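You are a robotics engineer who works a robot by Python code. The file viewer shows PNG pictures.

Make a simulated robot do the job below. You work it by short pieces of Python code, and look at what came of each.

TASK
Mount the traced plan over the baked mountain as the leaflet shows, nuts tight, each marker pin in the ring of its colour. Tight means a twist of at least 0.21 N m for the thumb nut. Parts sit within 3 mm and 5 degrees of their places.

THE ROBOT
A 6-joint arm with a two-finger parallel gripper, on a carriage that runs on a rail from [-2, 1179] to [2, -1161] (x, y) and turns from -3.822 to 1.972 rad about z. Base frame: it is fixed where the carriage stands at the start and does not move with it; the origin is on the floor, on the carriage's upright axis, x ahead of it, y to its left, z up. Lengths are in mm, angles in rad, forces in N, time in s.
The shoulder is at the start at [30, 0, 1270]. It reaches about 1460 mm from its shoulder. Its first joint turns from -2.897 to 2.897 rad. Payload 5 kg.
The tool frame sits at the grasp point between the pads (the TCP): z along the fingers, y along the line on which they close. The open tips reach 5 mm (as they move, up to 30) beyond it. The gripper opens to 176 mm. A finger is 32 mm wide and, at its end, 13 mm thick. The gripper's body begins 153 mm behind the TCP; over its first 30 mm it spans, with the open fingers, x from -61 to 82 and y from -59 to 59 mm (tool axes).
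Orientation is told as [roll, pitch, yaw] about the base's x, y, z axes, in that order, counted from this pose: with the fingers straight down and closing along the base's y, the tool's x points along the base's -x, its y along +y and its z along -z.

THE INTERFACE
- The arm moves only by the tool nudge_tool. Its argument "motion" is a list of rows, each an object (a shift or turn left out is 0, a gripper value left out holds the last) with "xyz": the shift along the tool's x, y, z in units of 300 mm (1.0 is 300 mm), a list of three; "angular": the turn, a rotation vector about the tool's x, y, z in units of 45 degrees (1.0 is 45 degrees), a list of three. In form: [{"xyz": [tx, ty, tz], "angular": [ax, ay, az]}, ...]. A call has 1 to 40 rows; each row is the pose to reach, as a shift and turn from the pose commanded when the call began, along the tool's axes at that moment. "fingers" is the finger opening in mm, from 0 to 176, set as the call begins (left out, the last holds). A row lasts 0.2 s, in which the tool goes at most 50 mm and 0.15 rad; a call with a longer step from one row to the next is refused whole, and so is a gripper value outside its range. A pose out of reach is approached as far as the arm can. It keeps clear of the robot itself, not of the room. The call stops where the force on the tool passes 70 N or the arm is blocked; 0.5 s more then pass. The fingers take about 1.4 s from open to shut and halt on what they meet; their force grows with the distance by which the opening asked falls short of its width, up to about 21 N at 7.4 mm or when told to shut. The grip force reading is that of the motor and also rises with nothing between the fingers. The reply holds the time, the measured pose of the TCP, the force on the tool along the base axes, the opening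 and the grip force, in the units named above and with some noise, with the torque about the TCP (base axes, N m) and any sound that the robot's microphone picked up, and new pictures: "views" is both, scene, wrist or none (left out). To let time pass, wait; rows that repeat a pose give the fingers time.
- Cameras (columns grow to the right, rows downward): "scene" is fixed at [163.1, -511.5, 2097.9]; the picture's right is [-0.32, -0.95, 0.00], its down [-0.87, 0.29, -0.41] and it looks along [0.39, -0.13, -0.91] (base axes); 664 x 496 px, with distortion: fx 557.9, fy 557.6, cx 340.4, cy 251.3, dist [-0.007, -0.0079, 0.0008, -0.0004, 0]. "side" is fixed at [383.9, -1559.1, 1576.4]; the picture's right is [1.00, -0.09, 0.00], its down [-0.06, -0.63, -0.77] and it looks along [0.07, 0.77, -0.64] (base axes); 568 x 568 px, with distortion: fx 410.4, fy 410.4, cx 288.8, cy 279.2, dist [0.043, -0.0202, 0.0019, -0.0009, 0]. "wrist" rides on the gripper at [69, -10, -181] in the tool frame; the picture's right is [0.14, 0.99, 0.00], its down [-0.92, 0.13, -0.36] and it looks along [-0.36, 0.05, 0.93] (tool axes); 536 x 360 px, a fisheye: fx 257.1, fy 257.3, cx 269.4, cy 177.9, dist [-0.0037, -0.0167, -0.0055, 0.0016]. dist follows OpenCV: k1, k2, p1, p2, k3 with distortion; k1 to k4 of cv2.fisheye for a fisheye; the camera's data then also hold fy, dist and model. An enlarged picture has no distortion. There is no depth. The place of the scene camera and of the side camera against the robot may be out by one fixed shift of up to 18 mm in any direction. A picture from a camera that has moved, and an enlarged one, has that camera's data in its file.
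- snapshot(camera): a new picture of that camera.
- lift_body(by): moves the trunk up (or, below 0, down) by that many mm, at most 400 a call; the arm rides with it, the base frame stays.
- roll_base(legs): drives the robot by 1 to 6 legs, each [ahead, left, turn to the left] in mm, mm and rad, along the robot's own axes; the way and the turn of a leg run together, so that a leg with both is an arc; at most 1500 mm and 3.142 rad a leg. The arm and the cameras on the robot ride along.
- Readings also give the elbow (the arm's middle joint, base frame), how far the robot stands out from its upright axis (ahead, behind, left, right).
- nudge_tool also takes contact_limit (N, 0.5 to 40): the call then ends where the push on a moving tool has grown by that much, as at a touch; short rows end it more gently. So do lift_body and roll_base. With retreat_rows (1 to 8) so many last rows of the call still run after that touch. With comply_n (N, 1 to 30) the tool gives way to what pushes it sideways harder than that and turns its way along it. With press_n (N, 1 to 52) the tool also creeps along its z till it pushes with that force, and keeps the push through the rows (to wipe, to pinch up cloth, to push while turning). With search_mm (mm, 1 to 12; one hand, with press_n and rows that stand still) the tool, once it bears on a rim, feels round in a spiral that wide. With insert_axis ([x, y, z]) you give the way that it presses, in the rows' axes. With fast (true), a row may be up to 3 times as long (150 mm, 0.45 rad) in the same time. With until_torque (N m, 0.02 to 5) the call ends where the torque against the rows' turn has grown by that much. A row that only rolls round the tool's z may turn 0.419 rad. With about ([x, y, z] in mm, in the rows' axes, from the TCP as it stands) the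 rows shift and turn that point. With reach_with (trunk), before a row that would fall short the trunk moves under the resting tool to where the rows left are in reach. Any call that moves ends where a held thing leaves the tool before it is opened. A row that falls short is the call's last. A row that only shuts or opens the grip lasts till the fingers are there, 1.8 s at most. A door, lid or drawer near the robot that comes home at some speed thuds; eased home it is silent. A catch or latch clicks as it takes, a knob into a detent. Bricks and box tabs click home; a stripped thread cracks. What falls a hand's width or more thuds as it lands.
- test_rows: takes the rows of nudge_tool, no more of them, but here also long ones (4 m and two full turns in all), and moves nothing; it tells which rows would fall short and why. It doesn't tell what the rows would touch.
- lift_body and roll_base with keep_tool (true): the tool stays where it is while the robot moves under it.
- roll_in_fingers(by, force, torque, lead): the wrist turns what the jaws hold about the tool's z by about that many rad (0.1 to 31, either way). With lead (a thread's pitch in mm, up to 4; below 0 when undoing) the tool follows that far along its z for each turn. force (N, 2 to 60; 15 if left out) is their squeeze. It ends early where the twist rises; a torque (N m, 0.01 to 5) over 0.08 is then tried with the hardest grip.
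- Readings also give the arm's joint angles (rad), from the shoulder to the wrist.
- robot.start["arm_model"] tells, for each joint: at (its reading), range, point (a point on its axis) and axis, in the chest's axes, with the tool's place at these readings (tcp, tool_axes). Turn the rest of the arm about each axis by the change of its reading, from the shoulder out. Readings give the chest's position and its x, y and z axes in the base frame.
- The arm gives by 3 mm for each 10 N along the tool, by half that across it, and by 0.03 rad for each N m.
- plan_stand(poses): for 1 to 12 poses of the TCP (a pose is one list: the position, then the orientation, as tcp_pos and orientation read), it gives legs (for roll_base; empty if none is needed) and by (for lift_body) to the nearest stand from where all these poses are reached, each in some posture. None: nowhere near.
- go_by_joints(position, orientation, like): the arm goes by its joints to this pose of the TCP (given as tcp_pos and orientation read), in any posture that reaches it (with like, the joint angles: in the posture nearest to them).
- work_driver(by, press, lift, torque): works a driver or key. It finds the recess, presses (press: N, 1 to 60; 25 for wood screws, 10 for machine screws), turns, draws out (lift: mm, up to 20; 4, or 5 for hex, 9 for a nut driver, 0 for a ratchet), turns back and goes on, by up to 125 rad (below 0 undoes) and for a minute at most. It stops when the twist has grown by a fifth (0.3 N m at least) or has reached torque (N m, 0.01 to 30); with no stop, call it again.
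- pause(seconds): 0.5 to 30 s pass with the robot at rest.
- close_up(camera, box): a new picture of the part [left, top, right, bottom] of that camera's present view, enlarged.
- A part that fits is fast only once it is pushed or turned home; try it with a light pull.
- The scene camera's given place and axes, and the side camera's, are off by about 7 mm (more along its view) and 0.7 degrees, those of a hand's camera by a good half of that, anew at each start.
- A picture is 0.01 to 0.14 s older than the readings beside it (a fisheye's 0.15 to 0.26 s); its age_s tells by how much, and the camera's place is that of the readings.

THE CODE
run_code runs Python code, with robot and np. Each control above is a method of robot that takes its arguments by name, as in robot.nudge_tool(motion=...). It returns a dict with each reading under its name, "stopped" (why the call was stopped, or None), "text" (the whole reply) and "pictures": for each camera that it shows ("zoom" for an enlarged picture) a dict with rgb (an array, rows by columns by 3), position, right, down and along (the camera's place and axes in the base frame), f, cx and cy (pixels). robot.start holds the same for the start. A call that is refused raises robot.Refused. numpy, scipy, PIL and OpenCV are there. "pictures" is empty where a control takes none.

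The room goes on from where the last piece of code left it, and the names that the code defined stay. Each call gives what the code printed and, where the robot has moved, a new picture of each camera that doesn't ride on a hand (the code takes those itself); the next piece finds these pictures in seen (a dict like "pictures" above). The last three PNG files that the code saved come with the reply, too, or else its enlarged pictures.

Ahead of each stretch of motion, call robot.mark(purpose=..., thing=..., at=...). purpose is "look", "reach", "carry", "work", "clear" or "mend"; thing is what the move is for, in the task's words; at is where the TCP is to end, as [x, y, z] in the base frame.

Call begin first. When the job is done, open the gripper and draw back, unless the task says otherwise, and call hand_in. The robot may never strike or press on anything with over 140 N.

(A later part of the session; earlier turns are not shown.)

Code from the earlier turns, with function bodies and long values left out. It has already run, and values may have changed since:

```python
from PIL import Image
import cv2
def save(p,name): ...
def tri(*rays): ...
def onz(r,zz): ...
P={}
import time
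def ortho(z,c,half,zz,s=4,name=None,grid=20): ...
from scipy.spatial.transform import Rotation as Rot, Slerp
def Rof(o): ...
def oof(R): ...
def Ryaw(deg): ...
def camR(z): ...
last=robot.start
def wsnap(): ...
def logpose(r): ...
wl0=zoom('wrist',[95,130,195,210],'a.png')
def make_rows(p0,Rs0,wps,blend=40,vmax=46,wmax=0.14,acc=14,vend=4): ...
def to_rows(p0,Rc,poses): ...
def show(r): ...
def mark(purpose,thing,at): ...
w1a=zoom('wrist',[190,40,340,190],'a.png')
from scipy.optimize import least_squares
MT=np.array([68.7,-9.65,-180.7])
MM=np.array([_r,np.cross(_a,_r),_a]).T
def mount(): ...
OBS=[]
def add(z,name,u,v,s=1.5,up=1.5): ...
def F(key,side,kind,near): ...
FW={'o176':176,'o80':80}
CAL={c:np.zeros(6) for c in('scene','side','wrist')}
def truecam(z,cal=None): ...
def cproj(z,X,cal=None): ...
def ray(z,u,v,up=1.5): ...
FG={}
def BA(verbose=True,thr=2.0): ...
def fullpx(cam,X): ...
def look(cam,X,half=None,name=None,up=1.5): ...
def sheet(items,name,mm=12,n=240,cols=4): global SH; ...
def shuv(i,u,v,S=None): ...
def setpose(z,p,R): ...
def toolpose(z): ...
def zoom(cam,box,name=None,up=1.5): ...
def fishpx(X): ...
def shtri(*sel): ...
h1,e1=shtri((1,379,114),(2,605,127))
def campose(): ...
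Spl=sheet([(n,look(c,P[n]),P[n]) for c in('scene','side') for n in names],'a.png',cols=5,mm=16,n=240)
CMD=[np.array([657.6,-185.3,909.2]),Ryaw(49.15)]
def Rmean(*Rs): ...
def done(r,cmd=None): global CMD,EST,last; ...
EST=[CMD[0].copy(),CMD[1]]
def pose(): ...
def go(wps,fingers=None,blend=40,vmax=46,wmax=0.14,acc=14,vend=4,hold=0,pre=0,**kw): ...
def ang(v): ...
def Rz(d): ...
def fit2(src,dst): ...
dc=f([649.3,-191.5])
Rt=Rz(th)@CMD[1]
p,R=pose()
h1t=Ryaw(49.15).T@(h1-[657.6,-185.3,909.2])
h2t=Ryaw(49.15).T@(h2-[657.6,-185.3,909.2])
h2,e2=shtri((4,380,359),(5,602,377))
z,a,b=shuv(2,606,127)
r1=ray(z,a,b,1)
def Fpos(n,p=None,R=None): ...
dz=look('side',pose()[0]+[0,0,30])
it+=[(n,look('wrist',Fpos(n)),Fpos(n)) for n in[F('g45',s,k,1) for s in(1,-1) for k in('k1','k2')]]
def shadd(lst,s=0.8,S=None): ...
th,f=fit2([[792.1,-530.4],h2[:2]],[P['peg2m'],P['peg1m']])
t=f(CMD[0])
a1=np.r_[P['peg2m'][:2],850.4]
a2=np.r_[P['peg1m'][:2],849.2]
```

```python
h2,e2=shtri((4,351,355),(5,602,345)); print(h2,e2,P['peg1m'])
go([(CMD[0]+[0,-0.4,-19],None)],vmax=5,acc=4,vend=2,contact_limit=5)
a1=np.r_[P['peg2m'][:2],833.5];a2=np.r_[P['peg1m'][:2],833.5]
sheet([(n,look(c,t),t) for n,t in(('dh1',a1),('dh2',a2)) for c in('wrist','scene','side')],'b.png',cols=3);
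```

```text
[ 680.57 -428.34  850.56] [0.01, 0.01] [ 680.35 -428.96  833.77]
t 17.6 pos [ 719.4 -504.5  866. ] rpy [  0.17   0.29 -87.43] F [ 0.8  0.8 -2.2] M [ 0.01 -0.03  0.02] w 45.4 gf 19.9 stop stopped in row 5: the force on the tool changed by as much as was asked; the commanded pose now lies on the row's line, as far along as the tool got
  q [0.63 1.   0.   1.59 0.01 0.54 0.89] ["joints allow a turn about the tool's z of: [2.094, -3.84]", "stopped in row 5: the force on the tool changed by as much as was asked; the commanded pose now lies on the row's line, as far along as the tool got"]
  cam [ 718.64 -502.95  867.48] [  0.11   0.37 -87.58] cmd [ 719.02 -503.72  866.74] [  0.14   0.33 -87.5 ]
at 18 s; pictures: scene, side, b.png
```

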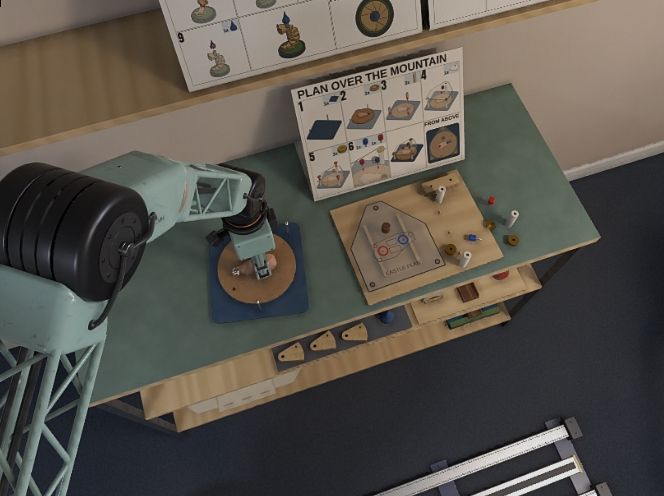

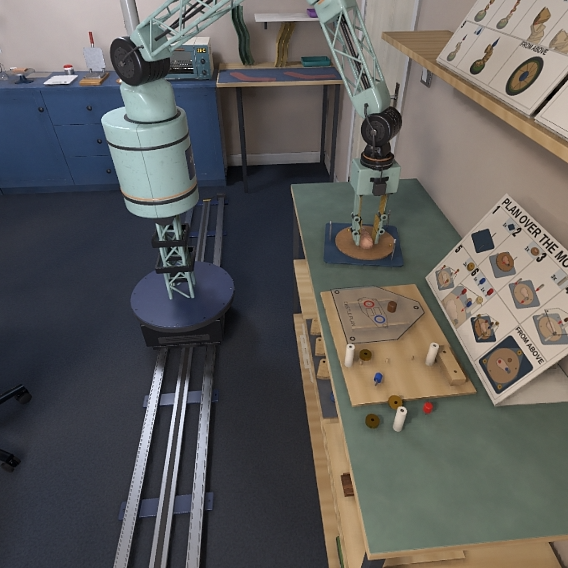

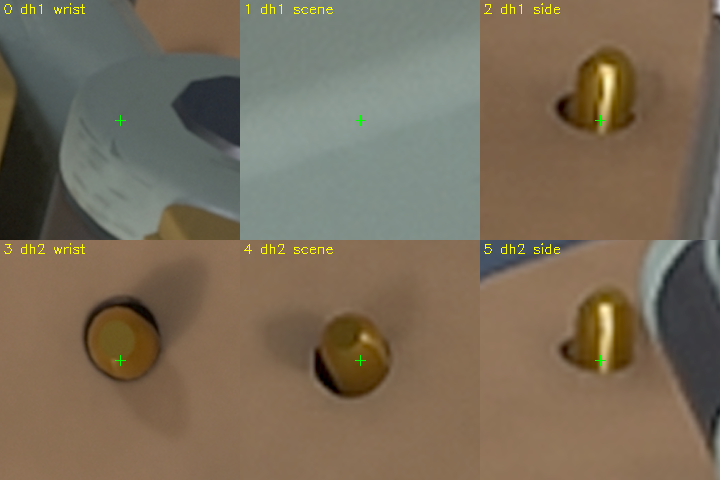

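```python
CMD=[np.array([719.1,-504.5,866.5]),Ryaw(-87.82)]
mark('clear','baked mountain',[745,-504,985])
go([((719.1,-504.5,915),None),((748,-504.5,985),Ryaw(0))],fingers=62,pre=2,blend=20)
mark('reach','spacer',[752,-986,897])
r=done(robot.roll_base(legs=[[0,-480,0]])); print(r['text'])
w5=zoom('wrist',[120,0,420,300],'a.png')
```

```text
t 21.7 pos [ 748.9 -504.5  983.8] rpy [ 0.06 -0.29  0.29] F [ 0.2 -0.2 -0.6] M [0.04 0.05 0.04] w 62.1 gf 0.1 stop None
  q [ 0.61  0.89  0.    1.53  0.    0.71 -0.62] ["joints allow a turn about the tool's z of: [3.491, -2.269]"]
  cam [ 749.21 -503.77  985.54] [ 0.01 -0.11  0.27] cmd [ 748.  -504.5  985. ] [0. 0. 0.]
t 24.5 pos [ 748.2 -985.8  984. ] rpy [ 0.34 -0.4   0.23] F [ 1.4 -0.3 -0.1] M [ 0.06  0.05 -0.01] w 62.1 gf 0.0 stop None
  q [ 0.61  0.89  0.    1.53  0.01  0.72 -0.63] []
  cam [ 748.78 -983.94  985.78] [ 0.28 -0.19  0.1 ] cmd [ 748.49 -984.87  984.89] [ 0.31 -0.3   0.17]
clock: 24.5
tcp_pos: [748.2, -985.8, 984.0]
orientation: [0.006, -0.007, 0.004]
contact_force: [1.4, -0.3, -0.1]
moment: [0.06, 0.05, -0.01]
grip_width: 62.1
gripper_force: 0.0
joint angles: [0.614, 0.892, 0.0, 1.532, 0.01, 0.717, -0.627]
elbow: [466.5, -788.2, 1643.7]
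trunk travel left (down, up): [-237.0, 113.0]
robot x, y, heading: [1.4, -480.3, 0.0]
stands out: [819.0, 247.0, 1889.0, 911.0]
chest position: [0.7, -480.1, 1269.6]
chest axes: [[1.0, 0.0001, 0.0], [-0.0001, 1.0, 0.0004], [0.0, -0.0004, 1.0]]
at 25 s; pictures: scene, side, a.png
```

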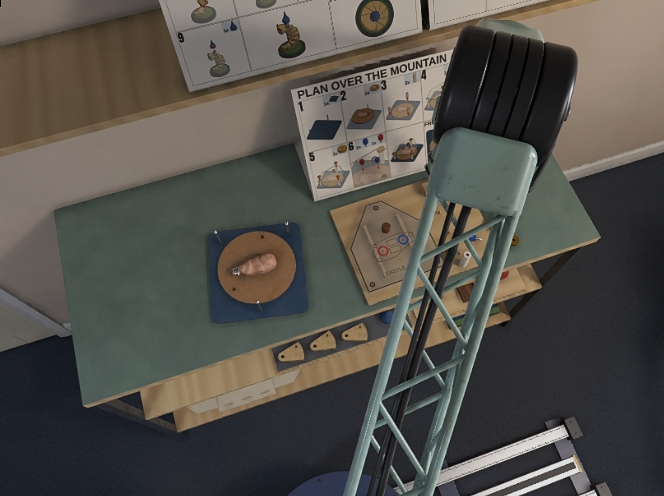

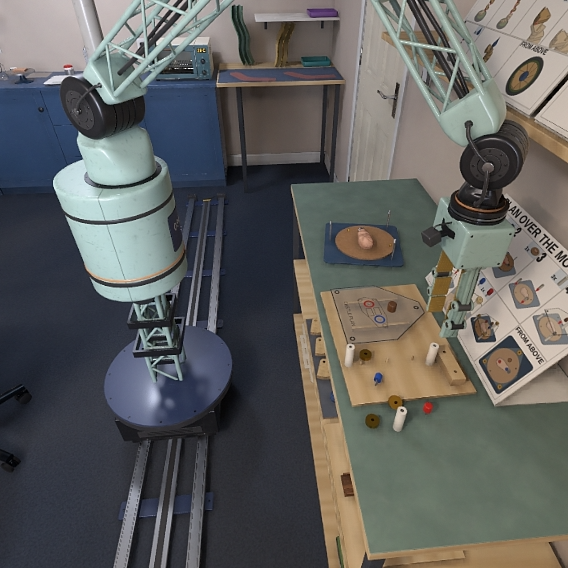

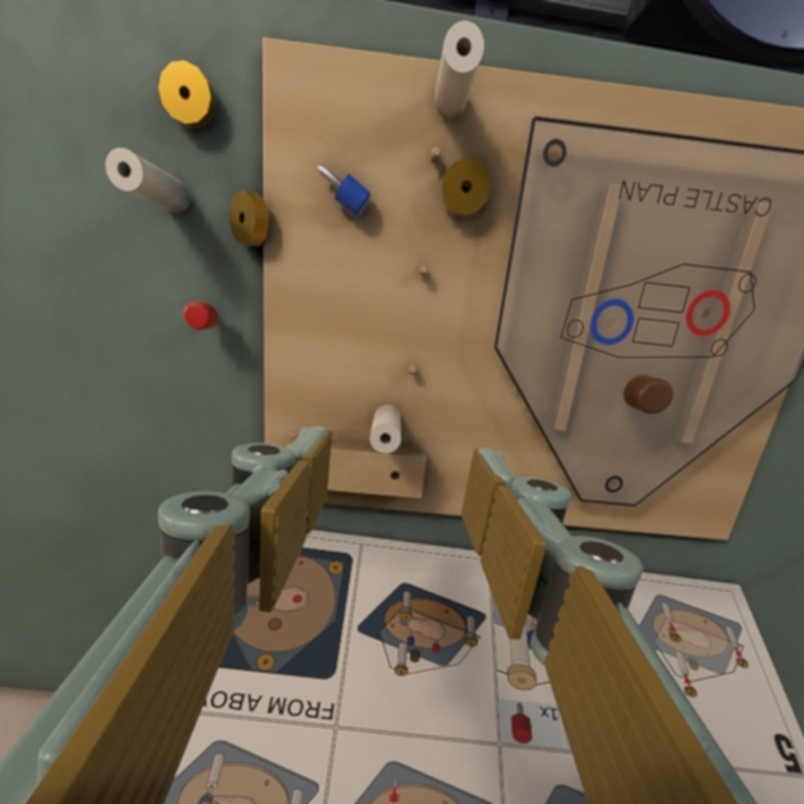

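```python
CMD=[np.array([748.2,-985,985.]),Ryaw(-0.1)]
names=['sp1top','sp2top','sp3top','nut1','nut2','nut3','phA','phB','red_ring','blue_ring','redtop','knobtop']
it=[(n,look('wrist',P[n]),P[n]) for n in names]
Sw=sheet(it,'a.png',mm=16)
FW['o62']=62.1; FG['o62']=np.array([31,29.5])
dz=look('side',pose()[0]+[0,0,30])
Sk=sheet([(n,dz,Fpos(n)) for n in[F('o62',s,k,1) for s in(1,-1) for k in('k1','k2')]]+[(n,look('wrist',Fpos(n)),Fpos(n)) for n in[F('o62',s,k,1) for s in(1,-1) for k in('k1','k2')]],'b.png')
```

```text
at 25 s; pictures: a.png, b.png
```

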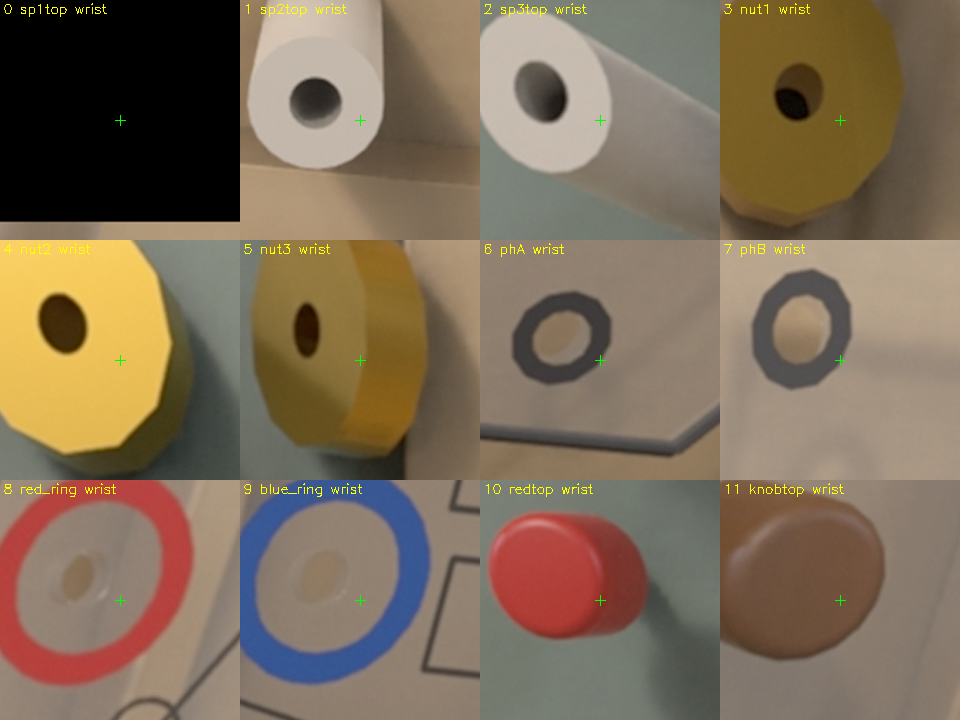

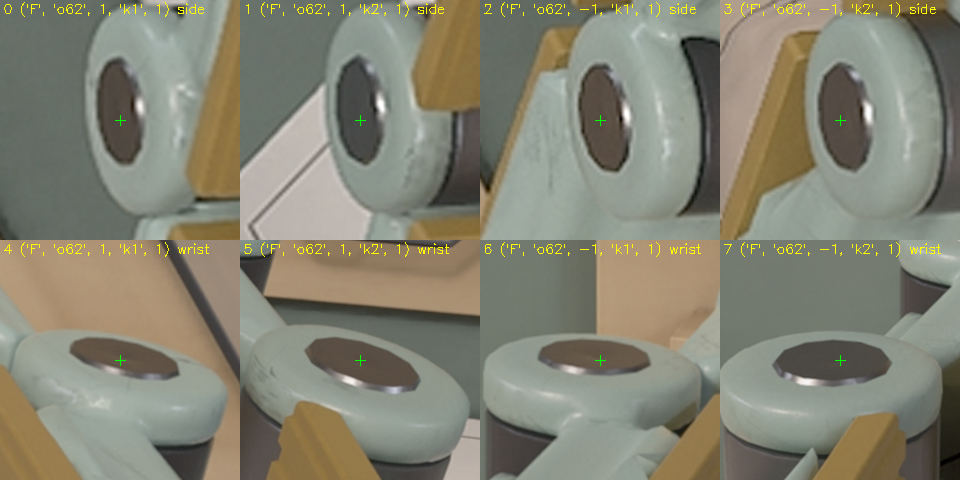

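```python
shadd([(1,316,103),(2,541,92),(3,798,92),(4,63,323),(5,307,330),(6,562,338),(7,802,329),(8,89,577),(9,327,576)],0.8,Sw)
shadd([(10,546,576),(11,806,576)],2.5,Sw)
add(w5,'sp1top',463,47,1.5); add(w5,'boardc',263,39,2); add(w5,'bluetip',319,167,2.5)
shadd([(0,119,111),(1,358,110),(2,603,117),(3,843,116)],0.8,Sk); shadd([(4,124,358),(5,363,363),(6,594,355),(7,832,360)],1.5,Sk)
CAL={c:np.r_[CAL[c][:6],0] for c in CAL}
def truecam(z,cal=None,dp=None):
    d=(cal or CAL)[z['cam']]
    if z['cam']=='wrist':
        p,R=toolpose(z,dp); o=p+R@MT; C=R@MM
    else:
        if '_C' not in z: z['_C']=camR(z)
        C=z['_C']; o=np.array(z['position'],float)
    return o+C@d[:3], C@Rot.from_rotvec(d[3:6]).as_matrix()
DP={}
def pkey(z): return tuple(np.round(z['tp'],3))
def toolpose(z,dp=None):
    d=(DP if dp is None else dp).get(pkey(z))
    if d is None: return z['tp'],z['tR']
    return z['tp']+d[:3],Rot.from_rotvec(d[3:]).as_matrix()@z['tR']
def BA(verbose=True,thr=2.5,fs=1e-5):
    names=sorted({o[3] for o in OBS if isinstance(o[3],str)}); keys=sorted(FW)
    pk=sorted({pkey(o[0]) for o in OBS if o[0]['cam']=='wrist' or not isinstance(o[3],str)})
    for n in names:
        if n not in P: P[n]=tri(*[ray(o[0],o[1],o[2],1) for o in OBS if o[3]==n])[0]
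    x0=np.r_[CAL['scene'],CAL['side'],CAL['wrist'],FG['g'],np.ravel([FG.get(k,[FW[k]/2,20]) for k in keys]),np.ravel([P[n] for n in names]),np.ravel([DP.get(k,np.zeros(6)) for k in pk])]
    def un(x):
        cal={'scene':x[:7],'side':x[7:14],'wrist':x[14:21]}; g=x[21:28]
        fk={k:x[28+2*i:30+2*i] for i,k in enumerate(keys)}; b=28+2*len(keys); c=b+3*len(names)
        return cal,g,fk,{n:x[b+3*i:b+3*i+3] for i,n in enumerate(names)},{k:x[c+6*i:c+6*i+6] for i,k in enumerate(pk)}
    ck=[(o[0]['cam'],pkey(o[0]) if o[0]['cam']=='wrist' else None) for o in OBS]; tk=[None if isinstance(o[3],str) else pkey(o[0]) for o in OBS]
    def res(x):
        cal,g,fk,pt,dp=un(x); out=[]; cc={}; tc={}
        for (z,u,v,n,s),c_,t_ in zip(OBS,ck,tk):
            if t_ is None: X=pt[n]
            else:
                _,k,sd,kind,near=n; h,zt=fk[k]
                T={'tip':(g[0],0,0),'k1':g[1:4],'k2':g[4:7]}[kind]
                if t_ not in tc: tc[t_]=toolpose(z,dp)
                p,R=tc[t_]; X=p+R@np.array([near*T[0],sd*(h+T[1]),zt+T[2]])
            if c_ not in cc: cc[c_]=truecam(z,cal,dp)
            o,C=cc[c_]; Y=(X-o)@C; f=z['f']*(1+cal[z['cam']][6])
            out+=[(z['cx']+f*Y[0]/Y[2]-u)/s,(z['cy']+f*Y[1]/Y[2]-v)/s]
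        for c,st,sr in(('scene',15,0.012),('side',15,0.012),('wrist',np.array([3,3,5]),0.006)): out+=list(cal[c][:3]/st)+list(cal[c][3:6]/sr)+[cal[c][6]/fs]
        out+=[(g[0]-16)/0.7,(fk['o176'][1]-5)/0.7]+[(fk[k][0]-FW[k]/2)/0.5 for k in keys]
        for k in pk: out+=list(dp[k][:3]/0.6)+list(dp[k][3:]/0.002)
        return np.array(out)
    s=least_squares(res,x0,loss='soft_l1',f_scale=2,x_scale='jac',max_nfev=25)
    cal,g,fk,pt,dp=un(s.x); CAL.update(cal); P.update(pt); FG.update(fk); FG['g']=g; DP.update(dp)
    rr=res(s.x); cov=np.linalg.inv(s.jac.T@s.jac); sd=np.sqrt(np.diag(cov))
    print('cost',s.cost,'rms',np.sqrt(np.mean(rr**2)))
    for i,c in enumerate(cal): print(c,cal[c][:3],np.degrees(cal[c][3:6]),round(cal[c][6]*100,2),'+-',sd[7*i:7*i+3],np.degrees(sd[7*i+3:7*i+6]),round(sd[7*i+6]*100,2))
    print(g,fk)
    for i,o in enumerate(OBS):
        if np.abs(rr[2*i:2*i+2]).max()>thr: print('  big',i,o[0]['cam'],o[3],rr[2*i:2*i+2])
    for k in pk: print('pose',np.array(k),dp[k][:3],np.degrees(dp[k][3:]))
    if verbose:
        S=un(sd)[3]
        for n in names: print(n,pt[n],S[n])
t0=time.time(); BA(False,fs=0.01); print(time.time()-t0)
BA(True)
```

```text
cost 61.817192286555695 rms 0.6391537928424824
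scene [ 6.26 -0.74 11.95] [-0.04  0.27  0.13] -0.32 +- [3.36 2.44 6.08] [0.1  0.13 0.06] 0.46
side [-5.01  7.7   2.78] [0.24 0.13 0.26] -0.44 +- [1.48 1.73 3.68] [0.08 0.07 0.05] 0.37
wrist [ 0.32  0.17 10.48] [ 0.24 -0.01  0.49] -1.57 +- [0.22 0.43 1.08] [0.1  0.07 0.04] 0.42
[ 15.65  16.61  17.97 -43.93  16.39  19.13 -94.11] {'g45': array([22.93, 30.8 ]), 'o176': array([88.07,  4.84]), 'o62': array([31.6, 30.8]), 'o80': array([40.13, 28.71])}
pose [ -72.6 -635.4 1107.7] [-0.59 -0.23  0.01] [-0.13 -0.01  0.03]
pose [ 658.3 -184.9  859.7] [-0.59 -0.61 -0.37] [ 0.03 -0.03 -0.02]
pose [ 658.4  -184.95  859.65] [-0.16 -0.14 -0.39] [ 0.   -0.04 -0.  ]
pose [ 659.9 -171.2  999.4] [0.87 0.76 0.68] [-0.01  0.12 -0.14]
pose [ 719.41 -505.93  894.84] [ 0.12 -1.07  0.63] [-0.02 -0.05  0.1 ]
pose [ 748.49 -984.87  984.89] [ 0.42  2.42 -0.43] [ 0.09  0.01 -0.25]
2.7143914699554443
cost 70.20251776475246 rms 0.68643466372608
scene [ 8.81 -0.83  9.34] [-0.05  0.15  0.14] -0.0 +- [3.08 2.44 1.55] [0.1  0.12 0.06] 0.0
side [-5.55  7.73 -1.54] [0.25 0.15 0.26] -0.0 +- [1.47 1.56 1.31] [0.07 0.06 0.05] 0.0
wrist [0.09 0.47 7.92] [0.34 0.07 0.49] -0.0 +- [0.22 0.42 0.82] [0.1  0.07 0.04] 0.0
[ 15.6   16.64  18.07 -44.2   16.38  19.36 -94.44] {'g45': array([22.82, 30.86]), 'o176': array([88.01,  4.88]), 'o62': array([31.51, 30.92]), 'o80': array([40.  , 29.04])}
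  big 77 scene ('F', 'o80', 1, 'tip', 1) [2.63 1.69]
  big 132 side ('F', 'o62', 1, 'k1', 1) [-0.93 -2.7 ]
pose [ -72.6 -635.4 1107.7] [-0.58 -0.23  0.  ] [-0.17 -0.02 -0.03]
pose [ 658.3 -184.9  859.7] [-0.56 -0.62 -0.39] [ 0.04 -0.04 -0.02]
pose [ 658.4  -184.95  859.65] [-0.09 -0.01 -0.52] [ 0.01 -0.05  0.  ]
pose [ 659.9 -171.2  999.4] [0.83 0.6  0.64] [-0.03  0.12 -0.14]
pose [ 719.41 -505.93  894.84] [-0.02 -1.11  0.63] [-0.03 -0.05  0.13]
pose [ 748.49 -984.87  984.89] [ 0.49  2.56 -0.27] [ 0.28  0.04 -0.18]
blue_ring [ 669.25 -856.99  844.34] [0.51 0.8  1.1 ]
bluebase [  617.37 -1031.81   836.88] [1.17 1.3  2.04]
bluetip [  610.7  -1044.7    836.85] [0.94 1.16 1.82]
boardc [  553.67 -1079.92   826.93] [0.68 0.92 1.2 ]
dh1 [ 622.73 -117.83  823.27] [0.51 0.64 1.23]
dh2 [ 635.06 -267.7   823.61] [0.41 0.43 1.08]
foil [ 618.67 -228.13  833.3 ] [0.79 0.89 1.72]
knobtop [ 708.12 -825.61  863.97] [0.78 1.22 1.85]
nut1 [ 609.61 -959.85  840.96] [0.56 0.83 1.11]
nut2 [  585.19 -1120.72   832.86] [0.67 0.91 1.16]
nut3 [  641.66 -1088.07   835.87] [0.64 0.89 1.16]
peg1bot [ 681.03 -429.17  826.54] [1.38 1.66 2.37]
peg1m [ 680.6  -429.32  832.58] [0.54 0.61 1.19]
peg2bot [ 792.01 -529.98  827.42] [1.48 1.66 2.32]
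peg2m [ 792.01 -529.98  833.15] [0.6  0.64 1.18]
phA [ 773.42 -823.63  843.79] [0.59 0.82 1.17]
phB [ 588.1  -914.44  844.46] [0.53 0.82 1.09]
phC [ 582.43 -744.47  843.89] [0.52 0.78 1.11]
red_ring [ 656.35 -799.08  844.39] [0.49 0.78 1.07]
redtip [  699.89 -1110.89   818.16] [1.25 1.3  2.1 ]
redtop [  699.26 -1109.94   851.35] [0.83 1.07 1.68]
rodAbot [ 609.93 -474.79  826.42] [1.29 1.62 2.31]
rodAtop [ 610.23 -474.84  898.94] [0.48 0.58 1.08]
rodBbot [ 811.38 -426.95  826.94] [1.56 1.72 2.42]
rodBtop [ 810.71 -426.28  900.11] [0.65 0.57 1.21]
rodCbot [ 779.57 -594.04  826.98] [1.44 1.63 2.28]
rodCtop [ 778.39 -592.37  899.35] [0.54 0.75 1.11]
sp1top [ 566.97 -975.1   886.04] [0.6  0.89 1.13]
sp2top [ 750.55 -988.58  886.35] [0.61 0.86 1.19]
sp3top [  633.78 -1133.56   877.69] [0.68 0.92 1.14]
at 25 s; pictures: none, as the robot has not moved
```

```python
import io,contextlib,inspect
def fz(z): return z['f']*(1+CAL[z['cam']][6])
def cproj(z,X,cal=None):
    o,C=truecam(z,cal); Y=(np.asarray(X,float)-o)@C
    return np.stack([z['cx']+fz(z)*Y[...,0]/Y[...,2],z['cy']+fz(z)*Y[...,1]/Y[...,2]],-1)
proj=cproj
def ray(z,u,v,up=1.5):
    u=(u+0.5)/up-0.5; v=(v+0.5)/up-0.5
    o,C=truecam(z); d=C@np.array([(u-z['cx'])/fz(z),(v-z['cy'])/fz(z),1]); return o,d/np.linalg.norm(d)
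with contextlib.redirect_stdout(io.StringIO()): BA(False,fs=0.007)
print(CAL['wrist'],P['sp2top'],toolpose(w5)[0])
t=CMD[0]+P['sp2top']-toolpose(w5)[0]; print(t)
mark('reach','spacer',[t[0],t[1],t[2]+7])
go([((t[0],t[1],t[2]+45),Ryaw(0)),((t[0],t[1],t[2]+7),None)],fingers=40,hold=1)
p,R=pose()
X=p+R@[0,0,7]
sheet([('sp',look('wrist',X),X),('sp',look('side',X),X)],'a.png',mm=30,n=420);
```

```text
[ 0.29  0.2  10.23  0.   -0.    0.01 -0.01] [ 750.32 -989.21  886.97] [ 748.92 -982.43  984.47]
[ 749.6  -991.78  887.5 ]
t 26.1 pos [ 750.6 -990.9  895.8] rpy [ 0.23 -0.4   0.23] F [ 0.4 -0.7 -0.5] M [0.02 0.01 0.01] w 40.1 gf 0.1 stop None
  q [ 0.62  1.    0.    1.52  0.01  0.62 -0.63] ["joints allow a turn about the tool's z of: [3.665, -2.269]"]
  cam [ 751.8  -991.6   894.96] [ 0.18 -0.35  0.07] cmd [ 749.6  -991.78  894.5 ] [0. 0. 0.]
at 26 s; pictures: scene, side, a.png
```

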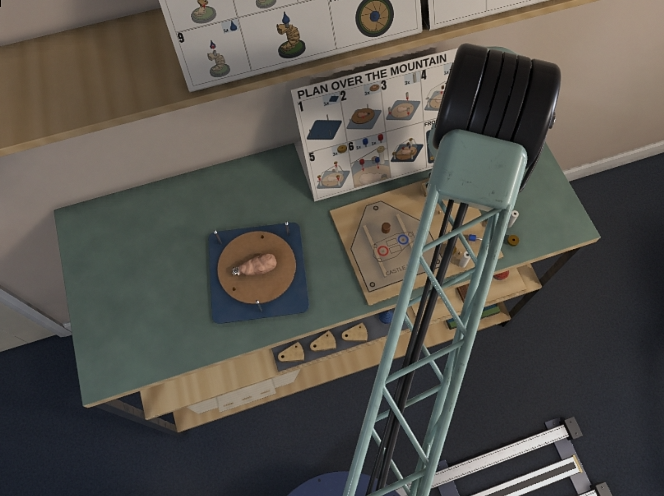

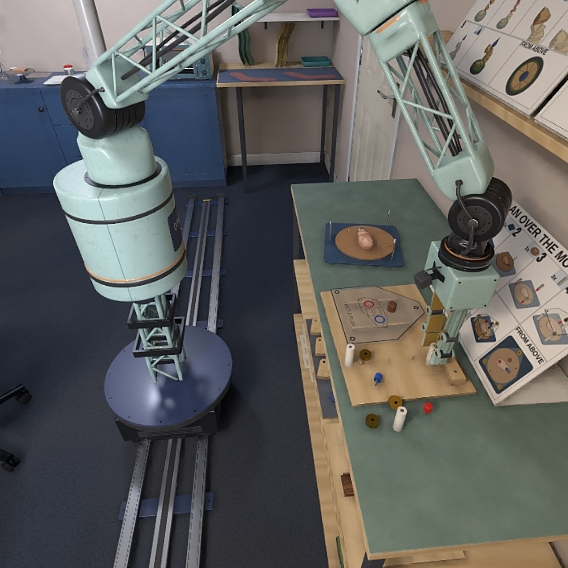

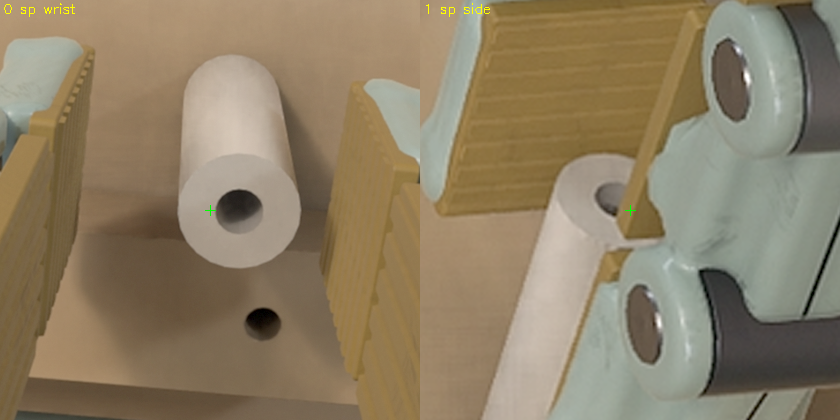

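```python
z,a,b=shuv(0,239.5,211); add(z,'sp2top',a,b,1,1); wsp=z
p,R=pose(); print(R.T@(onz(ray(z,a,b,1),886.5)-p))
k5=pkey(w5); LOOSE={}
for o in OBS:
    z=o[0]
    if 'tp' in z and pkey(z)==k5 and z['cam']=='wrist': z['tp']=z['tp']+[0,3,0]; LOOSE[pkey(z)]=np.array([1.5,5,1.5])
LOOSE[k5]=np.array([1,2,1]); LOOSE[pkey(w1a)]=np.array([1.5,1.5,1.2]); LOOSE[pkey(wl0)]=np.array([1.,1,1])
FW['o40']=40.1; FG['o40']=np.array([20,30.])
names=['sp3top','nut1','nut2','nut3','phA','phB','red_ring','blue_ring']
dz=look('side',pose()[0]+[0,0,30])
Sw=sheet([(n,look('wrist',P[n]),P[n]) for n in names]+[(n,dz,Fpos(n)) for n in[F('o40',s,k,1) for s in(1,-1) for k in('k1','k2')]],'a.png',mm=16)
```

```text
[-0.12  4.37  8.45]
at 26 s; pictures: a.png
```

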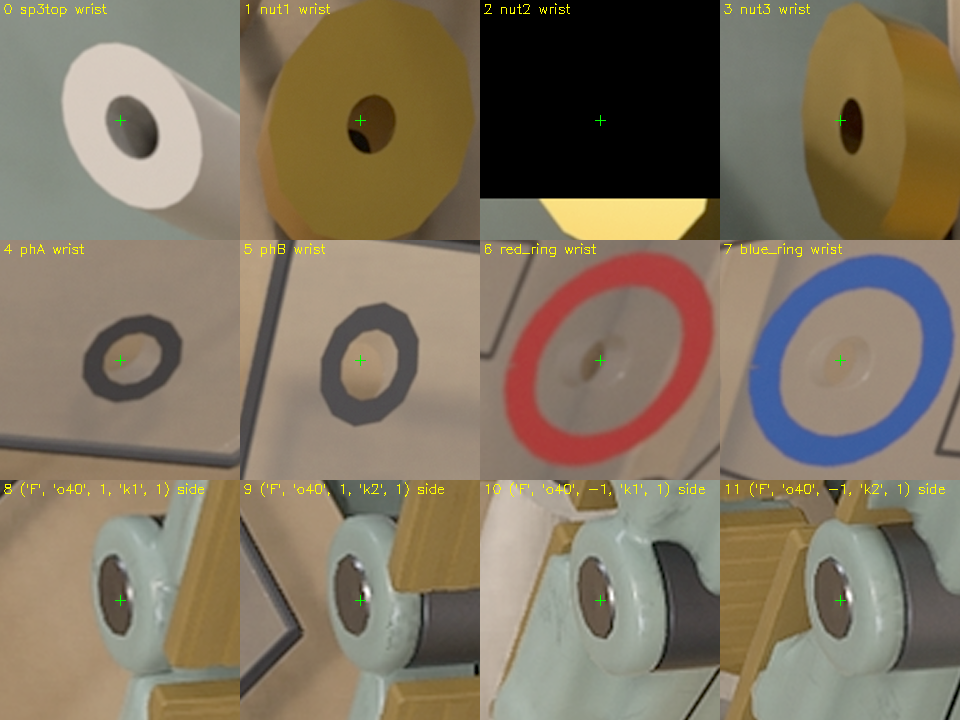

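```python
shadd([(0,132.5,127),(1,371.5,124),(3,851.5,126),(4,132.5,358),(5,370,364.5),(6,608.5,361),(7,851,360.5)],0.8,Sw)
shadd([(8,115,595),(9,354,594),(10,596,599),(11,833,597)],0.8,Sw)
def priors(cal,g,fk,dp,fs):
    out=[]
    for c,st,sr in(('scene',15,0.012),('side',15,0.012),('wrist',np.array([3,3,5]),0.006)): out+=list(cal[c][:3]/st)+list(cal[c][3:6]/sr)+[cal[c][6]/fs]
    out+=[(g[0]-16)/0.7,(fk['o176'][1]-5)/0.7,(fk['o62'][1]-29.8)/0.5,(fk['o40'][1]-29.8)/0.6,(fk['g45'][1]-29.8)/0.6]+[(fk[k][0]-FW[k]/2)/0.5 for k in fk]
    for k in dp: out+=list(dp[k][:3]/LOOSE.get(k,0.7))+list(dp[k][3:]/0.0025)
    return out
def BA(verbose=True,thr=2.5,fs=1e-5):
    names=sorted({o[3] for o in OBS if isinstance(o[3],str)}); keys=sorted(FW)
    pk=sorted({pkey(o[0]) for o in OBS if o[0]['cam']=='wrist' or not isinstance(o[3],str)})
    for n in names:
        if n not in P: P[n]=tri(*[ray(o[0],o[1],o[2],1) for o in OBS if o[3]==n])[0]
    x0=np.r_[CAL['scene'],CAL['side'],CAL['wrist'],FG['g'],np.ravel([FG.get(k,[FW[k]/2,20]) for k in keys]),np.ravel([P[n] for n in names]),np.ravel([DP.get(k,np.zeros(6)) for k in pk])]
    def un(x):
        cal={'scene':x[:7],'side':x[7:14],'wrist':x[14:21]}; g=x[21:28]
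        fk={k:x[28+2*i:30+2*i] for i,k in enumerate(keys)}; b=28+2*len(keys); c=b+3*len(names)
        return cal,g,fk,{n:x[b+3*i:b+3*i+3] for i,n in enumerate(names)},{k:x[c+6*i:c+6*i+6] for i,k in enumerate(pk)}
    ck=[(o[0]['cam'],pkey(o[0]) if o[0]['cam']=='wrist' else None) for o in OBS]; tk=[None if isinstance(o[3],str) else pkey(o[0]) for o in OBS]
    def res(x):
        cal,g,fk,pt,dp=un(x); out=[]; cc={}; tc={}
        for (z,u,v,n,s),c_,t_ in zip(OBS,ck,tk):
            if t_ is None: X=pt[n]
            else:
                _,k,sd,kind,near=n; h,zt=fk[k]
                T={'tip':(g[0],0,0),'k1':g[1:4],'k2':g[4:7]}[kind]
                if t_ not in tc: tc[t_]=toolpose(z,dp)
                p,R=tc[t_]; X=p+R@np.array([near*T[0],sd*(h+T[1]),zt+T[2]])
            if c_ not in cc: cc[c_]=truecam(z,cal,dp)
            o,C=cc[c_]; Y=(X-o)@C; f=z['f']*(1+cal[z['cam']][6])
            out+=[(z['cx']+f*Y[0]/Y[2]-u)/s,(z['cy']+f*Y[1]/Y[2]-v)/s]
        return np.array(out+priors(cal,g,fk,dp,fs))
    s=least_squares(res,x0,loss='soft_l1',f_scale=2,x_scale='jac',max_nfev=25)
    cal,g,fk,pt,dp=un(s.x); CAL.update(cal); P.update(pt); FG.update(fk); FG['g']=g; DP.update(dp)
    rr=res(s.x); cov=np.linalg.inv(s.jac.T@s.jac); sd=np.sqrt(np.diag(cov))
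    print('cost',s.cost,'rms',np.sqrt(np.mean(rr**2)))
    for i,c in enumerate(cal): print(c,cal[c][:3],np.degrees(cal[c][3:6]),round(cal[c][6]*100,2),'+-',sd[7*i:7*i+3],np.degrees(sd[7*i+3:7*i+6]),round(sd[7*i+6]*100,2))
    print(g,fk)
    for i,o in enumerate(OBS):
        if np.abs(rr[2*i:2*i+2]).max()>thr: print('  big',i,o[0]['cam'],o[3],rr[2*i:2*i+2])
    for k in pk: print('pose',np.array(k),dp[k][:3],np.degrees(dp[k][3:]))
    if verbose:
        S=un(sd)[3]
        for n in names: print(n,pt[n],S[n])
BA(True,fs=0.005)
p,R=pose(); z,a,b=wsp,*[o[1:3] for o in OBS if o[0] is wsp][0]
pp,RR=toolpose(wsp); d=onz(ray(z,a,b,1),P['sp2top'][2])-pp; print(d)
go([(CMD[0]+[d[0],d[1],0],None)],fingers=0,hold=4)
p,R=pose(); X=p+R@[0,0,8]
sheet([('sp',look('wrist',X),X),('sp',look('side',X),X-[0,0,25])],'a.png',mm=40,n=420);
```

```text
cost 42.471297256696786 rms 0.4934235491520961
scene [ 4.59 -2.77 16.06] [-0.14  0.28  0.12] -0.38 +- [3.28 2.61 5.2 ] [0.11 0.13 0.05] 0.39
side [-2.73 10.07  0.23] [0.4  0.03 0.3 ] -0.01 +- [1.52 1.61 3.21] [0.08 0.07 0.06] 0.31
wrist [ 0.6  -0.62  8.16] [-0.   -0.08  0.44] -0.33 +- [0.21 0.41 0.81] [0.11 0.07 0.04] 0.36
[ 15.66  17.14  17.84 -44.38  17.15  19.07 -94.48] {'g45': array([22.83, 30.09]), 'o176': array([88.03,  4.66]), 'o40': array([20.32, 29.5 ]), 'o62': array([31.4 , 29.89]), 'o80': array([40.02, 28.27])}
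pose [ -72.6 -635.4 1107.7] [-0.08 -0.13  0.11] [-0.04 -0.04 -0.02]
pose [ 658.3 -184.9  859.7] [-0.37 -0.13 -0.15] [-0.    0.   -0.04]
pose [ 658.4  -184.95  859.65] [-0.11  0.2  -0.08] [ 0.04  0.   -0.01]
pose [ 659.9 -171.2  999.4] [1.01 0.88 0.74] [-0.14  0.45 -0.13]
pose [ 719.41 -505.93  894.84] [-0.07 -0.6   0.31] [ 0.   -0.08  0.14]
pose [ 748.49 -984.87  984.89] [ 0.22  0.   -0.01] [-0.01 -0.02 -0.02]
pose [ 748.49 -981.87  984.89] [ 0.07  2.36 -0.  ] [-0.09 -0.08 -0.12]
pose [ 750.4  -991.52  894.94] [ 0.24  0.35 -0.32] [ 0.08 -0.13 -0.01]
blue_ring [ 669.63 -855.64  843.76] [0.47 0.59 0.82]
bluebase [  617.98 -1030.7    836.01] [1.14 1.17 1.9 ]
bluetip [  611.26 -1043.57   836.03] [0.9  1.   1.67]
boardc [  554.31 -1078.85   826.16] [0.62 0.7  0.96]
dh1 [ 622.44 -117.99  824.96] [0.58 0.72 1.07]
dh2 [ 634.98 -267.32  824.69] [0.47 0.48 0.87]
foil [ 618.56 -227.83  834.49] [0.82 0.92 1.6 ]
knobtop [ 708.38 -824.15  863.51] [0.77 1.1  1.72]
nut1 [ 610.15 -958.44  840.24] [0.5  0.58 0.84]
nut2 [  585.69 -1119.79   832.34] [0.61 0.7  0.91]
nut3 [  642.2  -1087.11   835.19] [0.56 0.66 0.89]
peg1bot [ 680.99 -428.28  826.94] [1.39 1.65 2.27]
peg1m [ 680.58 -428.42  832.96] [0.57 0.6  1.  ]
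peg2bot [ 791.93 -528.94  827.38] [1.48 1.64 2.22]
peg2m [ 791.94 -528.93  833.09] [0.62 0.59 0.98]
phA [ 773.71 -822.03  843.45] [0.53 0.6  0.84]
phB [ 588.75 -913.11  843.57] [0.49 0.58 0.82]
phC [ 582.96 -743.19  843.34] [0.51 0.64 0.88]
red_ring [ 656.82 -797.89  843.55] [0.46 0.6  0.8 ]
redtip [  700.28 -1109.81   817.46] [1.21 1.16 1.97]
redtop [  699.9  -1109.09   850.66] [0.77 0.89 1.52]
rodAbot [ 610.08 -473.78  826.71] [1.29 1.6  2.21]
rodAtop [ 610.47 -474.11  899.36] [0.51 0.54 0.85]
rodBbot [ 811.1  -426.11  827.23] [1.57 1.72 2.32]
rodBtop [ 810.19 -425.74  900.34] [0.66 0.54 1.02]
rodCbot [ 779.61 -592.91  826.77] [1.44 1.6  2.17]
rodCtop [ 778.41 -591.83  899.65] [0.54 0.65 0.85]
sp1top [ 567.66 -973.85  885.16] [0.55 0.66 0.87]
sp2top [ 751.31 -986.7   884.99] [0.55 0.59 0.89]
sp3top [  634.05 -1132.63   877.28] [0.59 0.7  0.87]
[ 0.64  4.52 -9.62]
t 27.1 pos [ 751.6 -987.1  895.3] rpy [ 0.23 -0.4   0.23] F [0.1 0.2 1.3] M [-0.01 -0.03 -0.01] w 17.8 gf 20.4 stop None
  q [ 0.61  1.    0.    1.52  0.01  0.62 -0.62] ['mean force: [-0.12, 0.19, 0.52]', "joints allow a turn about the tool's z of: [3.491, -2.269]"]
  cam [ 751.79 -986.44  895.39] [ 0.24 -0.29  0.13] cmd [ 750.24 -987.26  894.5 ] [0. 0. 0.]
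at 27 s; pictures: scene, side, a.png
```

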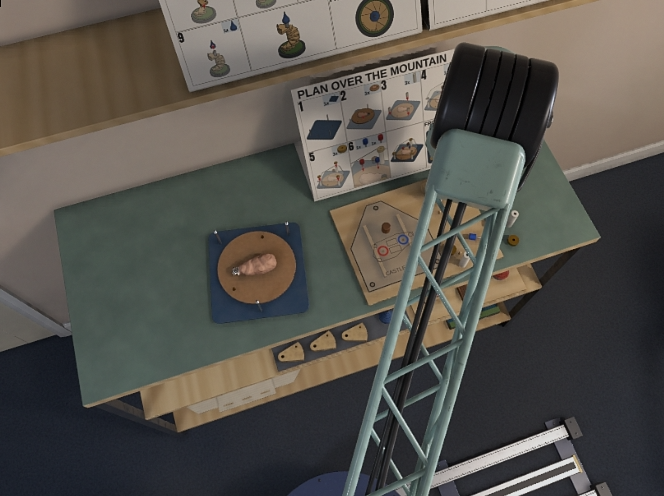

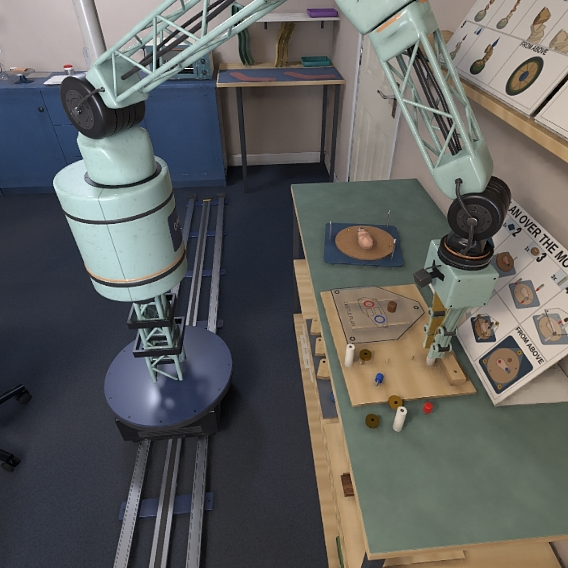

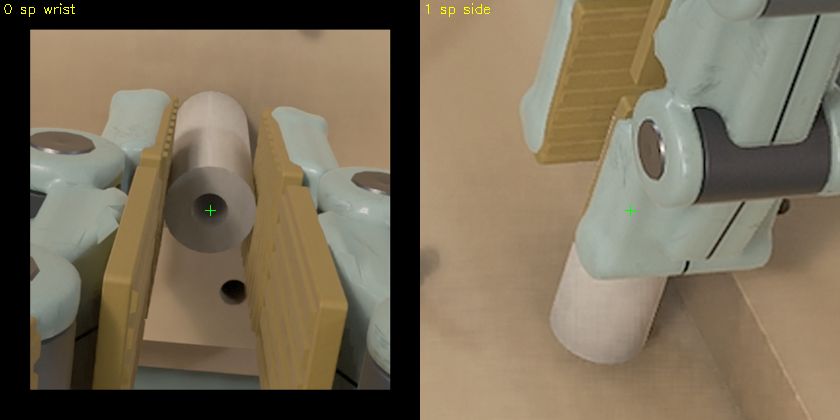

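```python
rod={k:P['rod%stop'%k].copy() for k in'ABC'}
t=rod['C']; mark('carry','spacer',[t[0],t[1],896])
go([((750.5,-987,995),None),((t[0],t[1],1005),None),((t[0],t[1],977),None)],blend=45,hold=2)
def draw(z,X,name=None,mm=40,n=480,circles=(),lines=(),pts=()):
    uv=cproj(z,X); o,C=truecam(z); d=((np.asarray(X)-o)@C)[2]; k=n/(2*mm*z['f']/d)
    A=np.array([[1/k,0,uv[0]-n/2/k],[0,1/k,uv[1]-n/2/k]])
    c=cv2.warpAffine(np.asarray(z['rgb']),A,(n,n),flags=cv2.INTER_CUBIC|cv2.WARP_INVERSE_MAP)
    c=(255*(c/255.)**0.7).astype(np.uint8)
    def px(Y): return np.round(((cproj(z,Y)-uv)*k+n/2)*16).astype(np.int32)
    for cc,r,col in circles:
        a=np.linspace(0,2*np.pi,37)[:-1]; Y=np.asarray(cc)+r*np.c_[np.cos(a),np.sin(a),0*a]
        for q in px(Y): cv2.circle(c,tuple(int(v) for v in q),8,col,-1,cv2.LINE_AA,4)
    for a,b,col in lines: cv2.line(c,tuple(int(v) for v in px(a)),tuple(int(v) for v in px(b)),col,1,cv2.LINE_AA,4)
    for a,col in pts: cv2.circle(c,tuple(int(v) for v in px(a)),32,col,-1,cv2.LINE_AA,4)
    return c,(z,uv,k)
def panel(views,name,**kw):
    global SH
    ims=[];SH=[]; n=kw.get('n',480)
    for i,(z,X) in enumerate(views):
        c,(z,uv,k)=draw(z,X,**kw); ims.append(c); SH.append((str(i),z,uv,k,i*n+n/2,n/2))
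    Image.fromarray(np.hstack(ims)).save(name); return SH
G=(0,255,0);RD=(255,0,0);CY=(0,255,255)
def spview(t,zb,cams=('wrist','side')):
    X=np.array([t[0],t[1],t[2]-5])
    return panel([(look(c,X),X) for c in cams],'a.png',mm=32,n=480 if len(cams)<3 else 420,circles=[([t[0],t[1],zb],9,G),([t[0],t[1],zb+59],9,G),(t,2,RD)],lines=[(t,t-[0,0,73],RD)])
spview(t,pose()[0][2]-69);
```

```text
t 31.0 pos [ 777.5 -590.1  978.5] rpy [ 0.23 -0.4   0.23] F [0.5 0.3 0. ] M [ 0.    0.06 -0.02] w 17.8 gf 20.5 stop None
  q [ 0.15  0.78  0.    1.86  0.01  0.5  -0.16] ['mean force: [0.11, -0.03, -0.33]', "joints allow a turn about the tool's z of: [3.142, -2.793]"]
  cam [ 777.53 -589.92  979.99] [ 0.25 -0.21  0.13] cmd [ 778.41 -591.83  977.  ] [0. 0. 0.]
at 31 s; pictures: scene, side, a.png
```

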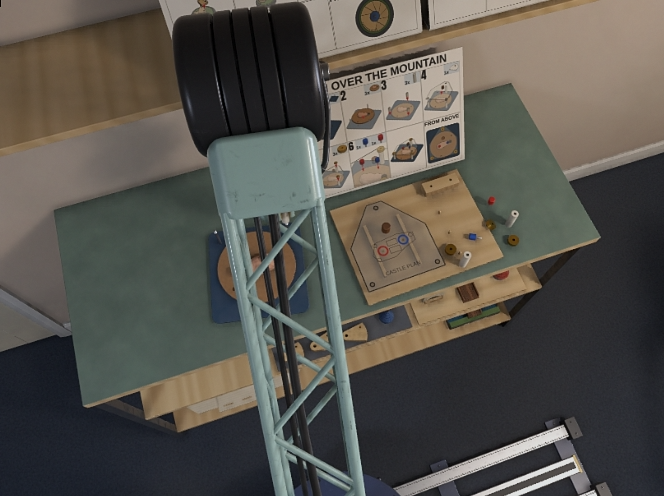

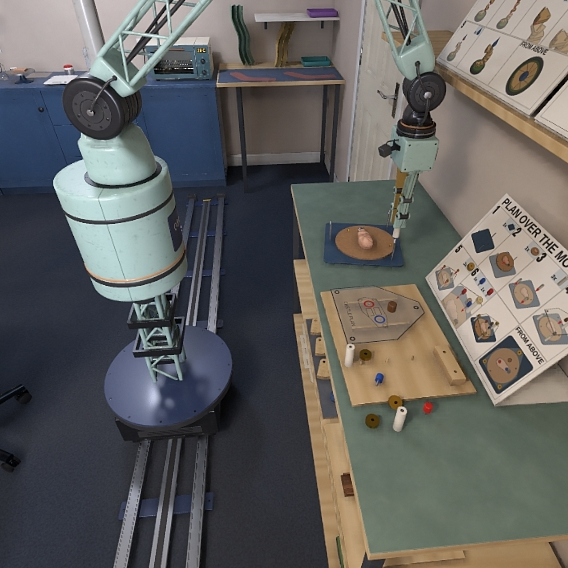

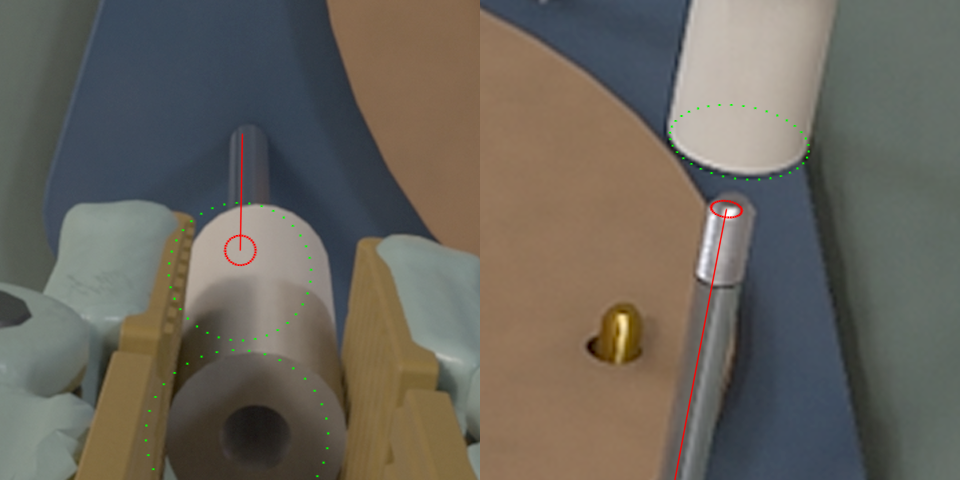

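```python
from scipy.ndimage import gaussian_filter1d
def latdir(z,X):
    o,C=truecam(z); d=np.asarray(X)[:2]-o[:2]; d/=np.linalg.norm(d); return np.array([d[1],-d[0],0])
def elev(z,xy,z0,z1,half=15,s=10):
    l=latdir(z,xy); a=np.arange(-half*s,half*s+1)/s; zz=np.arange(z1,z0,-1/s)
    X=np.array([xy[0],xy[1],0])+a[None,:,None]*l+zz[:,None,None]*np.array([0,0,1.])
    uv=cproj(z,X).astype(np.float32)
    return cv2.remap(np.asarray(z['rgb']),uv[...,0],uv[...,1],cv2.INTER_CUBIC),a,zz,l
def latc(z,xy,z0,z1,dia,rng=4,tol=0.5):
    im,a,zz,l=elev(z,xy,z0,z1,dia/2+rng+2,20)
    pr=im.astype(float).mean(0); g=np.linalg.norm(gaussian_filter1d(pr,3,axis=0,order=1),axis=1)
    best=None
    for w in np.arange(dia-tol,dia+tol+.01,0.05):
        cs=np.arange(-rng,rng,0.025); sc=np.sqrt(np.interp(cs-w/2,a,g)*np.interp(cs+w/2,a,g)); i=sc.argmax()
        if best is None or sc[i]>best[2]: best=(cs[i],w,sc[i])
    return np.array(best),l[:2]
def solve2(ms,xy): return np.asarray(xy)[:2]+np.linalg.lstsq(np.array([m[1] for m in ms]),np.array([m[0][0] for m in ms]),rcond=None)[0]
ims=[]
for j,k in enumerate('ABC'):
    zsn,zsd=Spl[2+j][1],Spl[7+j][1]
    for lo,hi,d in((889,895,6),(860,880,5.4),(835,855,5.4)):
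        ms=[latc(z,rod[k],lo,hi,d,2.5,0.6) for z in(zsn,zsd)]; print(k,lo,ms[0][0],ms[1][0],solve2(ms,rod[k]))
    ims+=[elev(z,rod[k],820,910,7,10)[0] for z in(zsn,zsd)]
ims+=[elev(z,rod['C'],820,910,14,10)[0] for z in(SH[0][1],)]
im=np.hstack(ims); im=(255*(im/255.)**0.6).astype(np.uint8); im[::100]=(255,255,0); Image.fromarray(im).save('a.png')
zw,zd=SH[0][1],SH[1][1]
print('wrist rod',latc(zw,rod['C'],835,860,5.4),'spacer',latc(zw,rod['C'],912,925,18))
print('side rod',latc(zd,rod['C'],889,895,6),'spacer',latc(zd,rod['C'],912,925,18))
```

```text
A 889 [-0.18  5.85 14.26] [-0.4   5.9   5.95] [ 610.09 -473.98]
A 860 [-0.2   6.    2.49] [-0.55  6.    1.88] [ 609.94 -473.97]
A 835 [0.4  4.8  1.68] [-1.3   4.8   1.66] [ 609.03 -474.66]
B 889 [-0.38  5.65 10.43] [0.15 5.4  3.87] [ 810.51 -425.31]
B 860 [-0.75  4.8   1.64] [0.52 5.35 1.23] [ 811.08 -424.85]
B 835 [-0.9   5.    1.44] [0.52 5.35 0.97] [ 811.14 -424.69]
C 889 [ 0.75  5.8  11.15] [0.7  5.8  8.91] [ 778.84 -592.64]
C 860 [0.72 5.95 2.79] [0.62 5.95 1.8 ] [ 778.77 -592.6 ]
C 835 [0.72 5.95 1.46] [0.05 4.8  0.9 ] [ 778.18 -592.53]
wrist rod (array([-1.15,  5.9 ,  2.63]), array([ 0.11, -0.99])) spacer (array([-2.43, 17.85, 12.4 ]), array([ 0.11, -0.99]))
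side rod (array([ 0.85,  5.8 , 10.74]), array([ 0.93, -0.38])) spacer (array([-0.3 , 18.1 , 10.61]), array([ 0.93, -0.38]))
at 31 s; pictures: a.png
```

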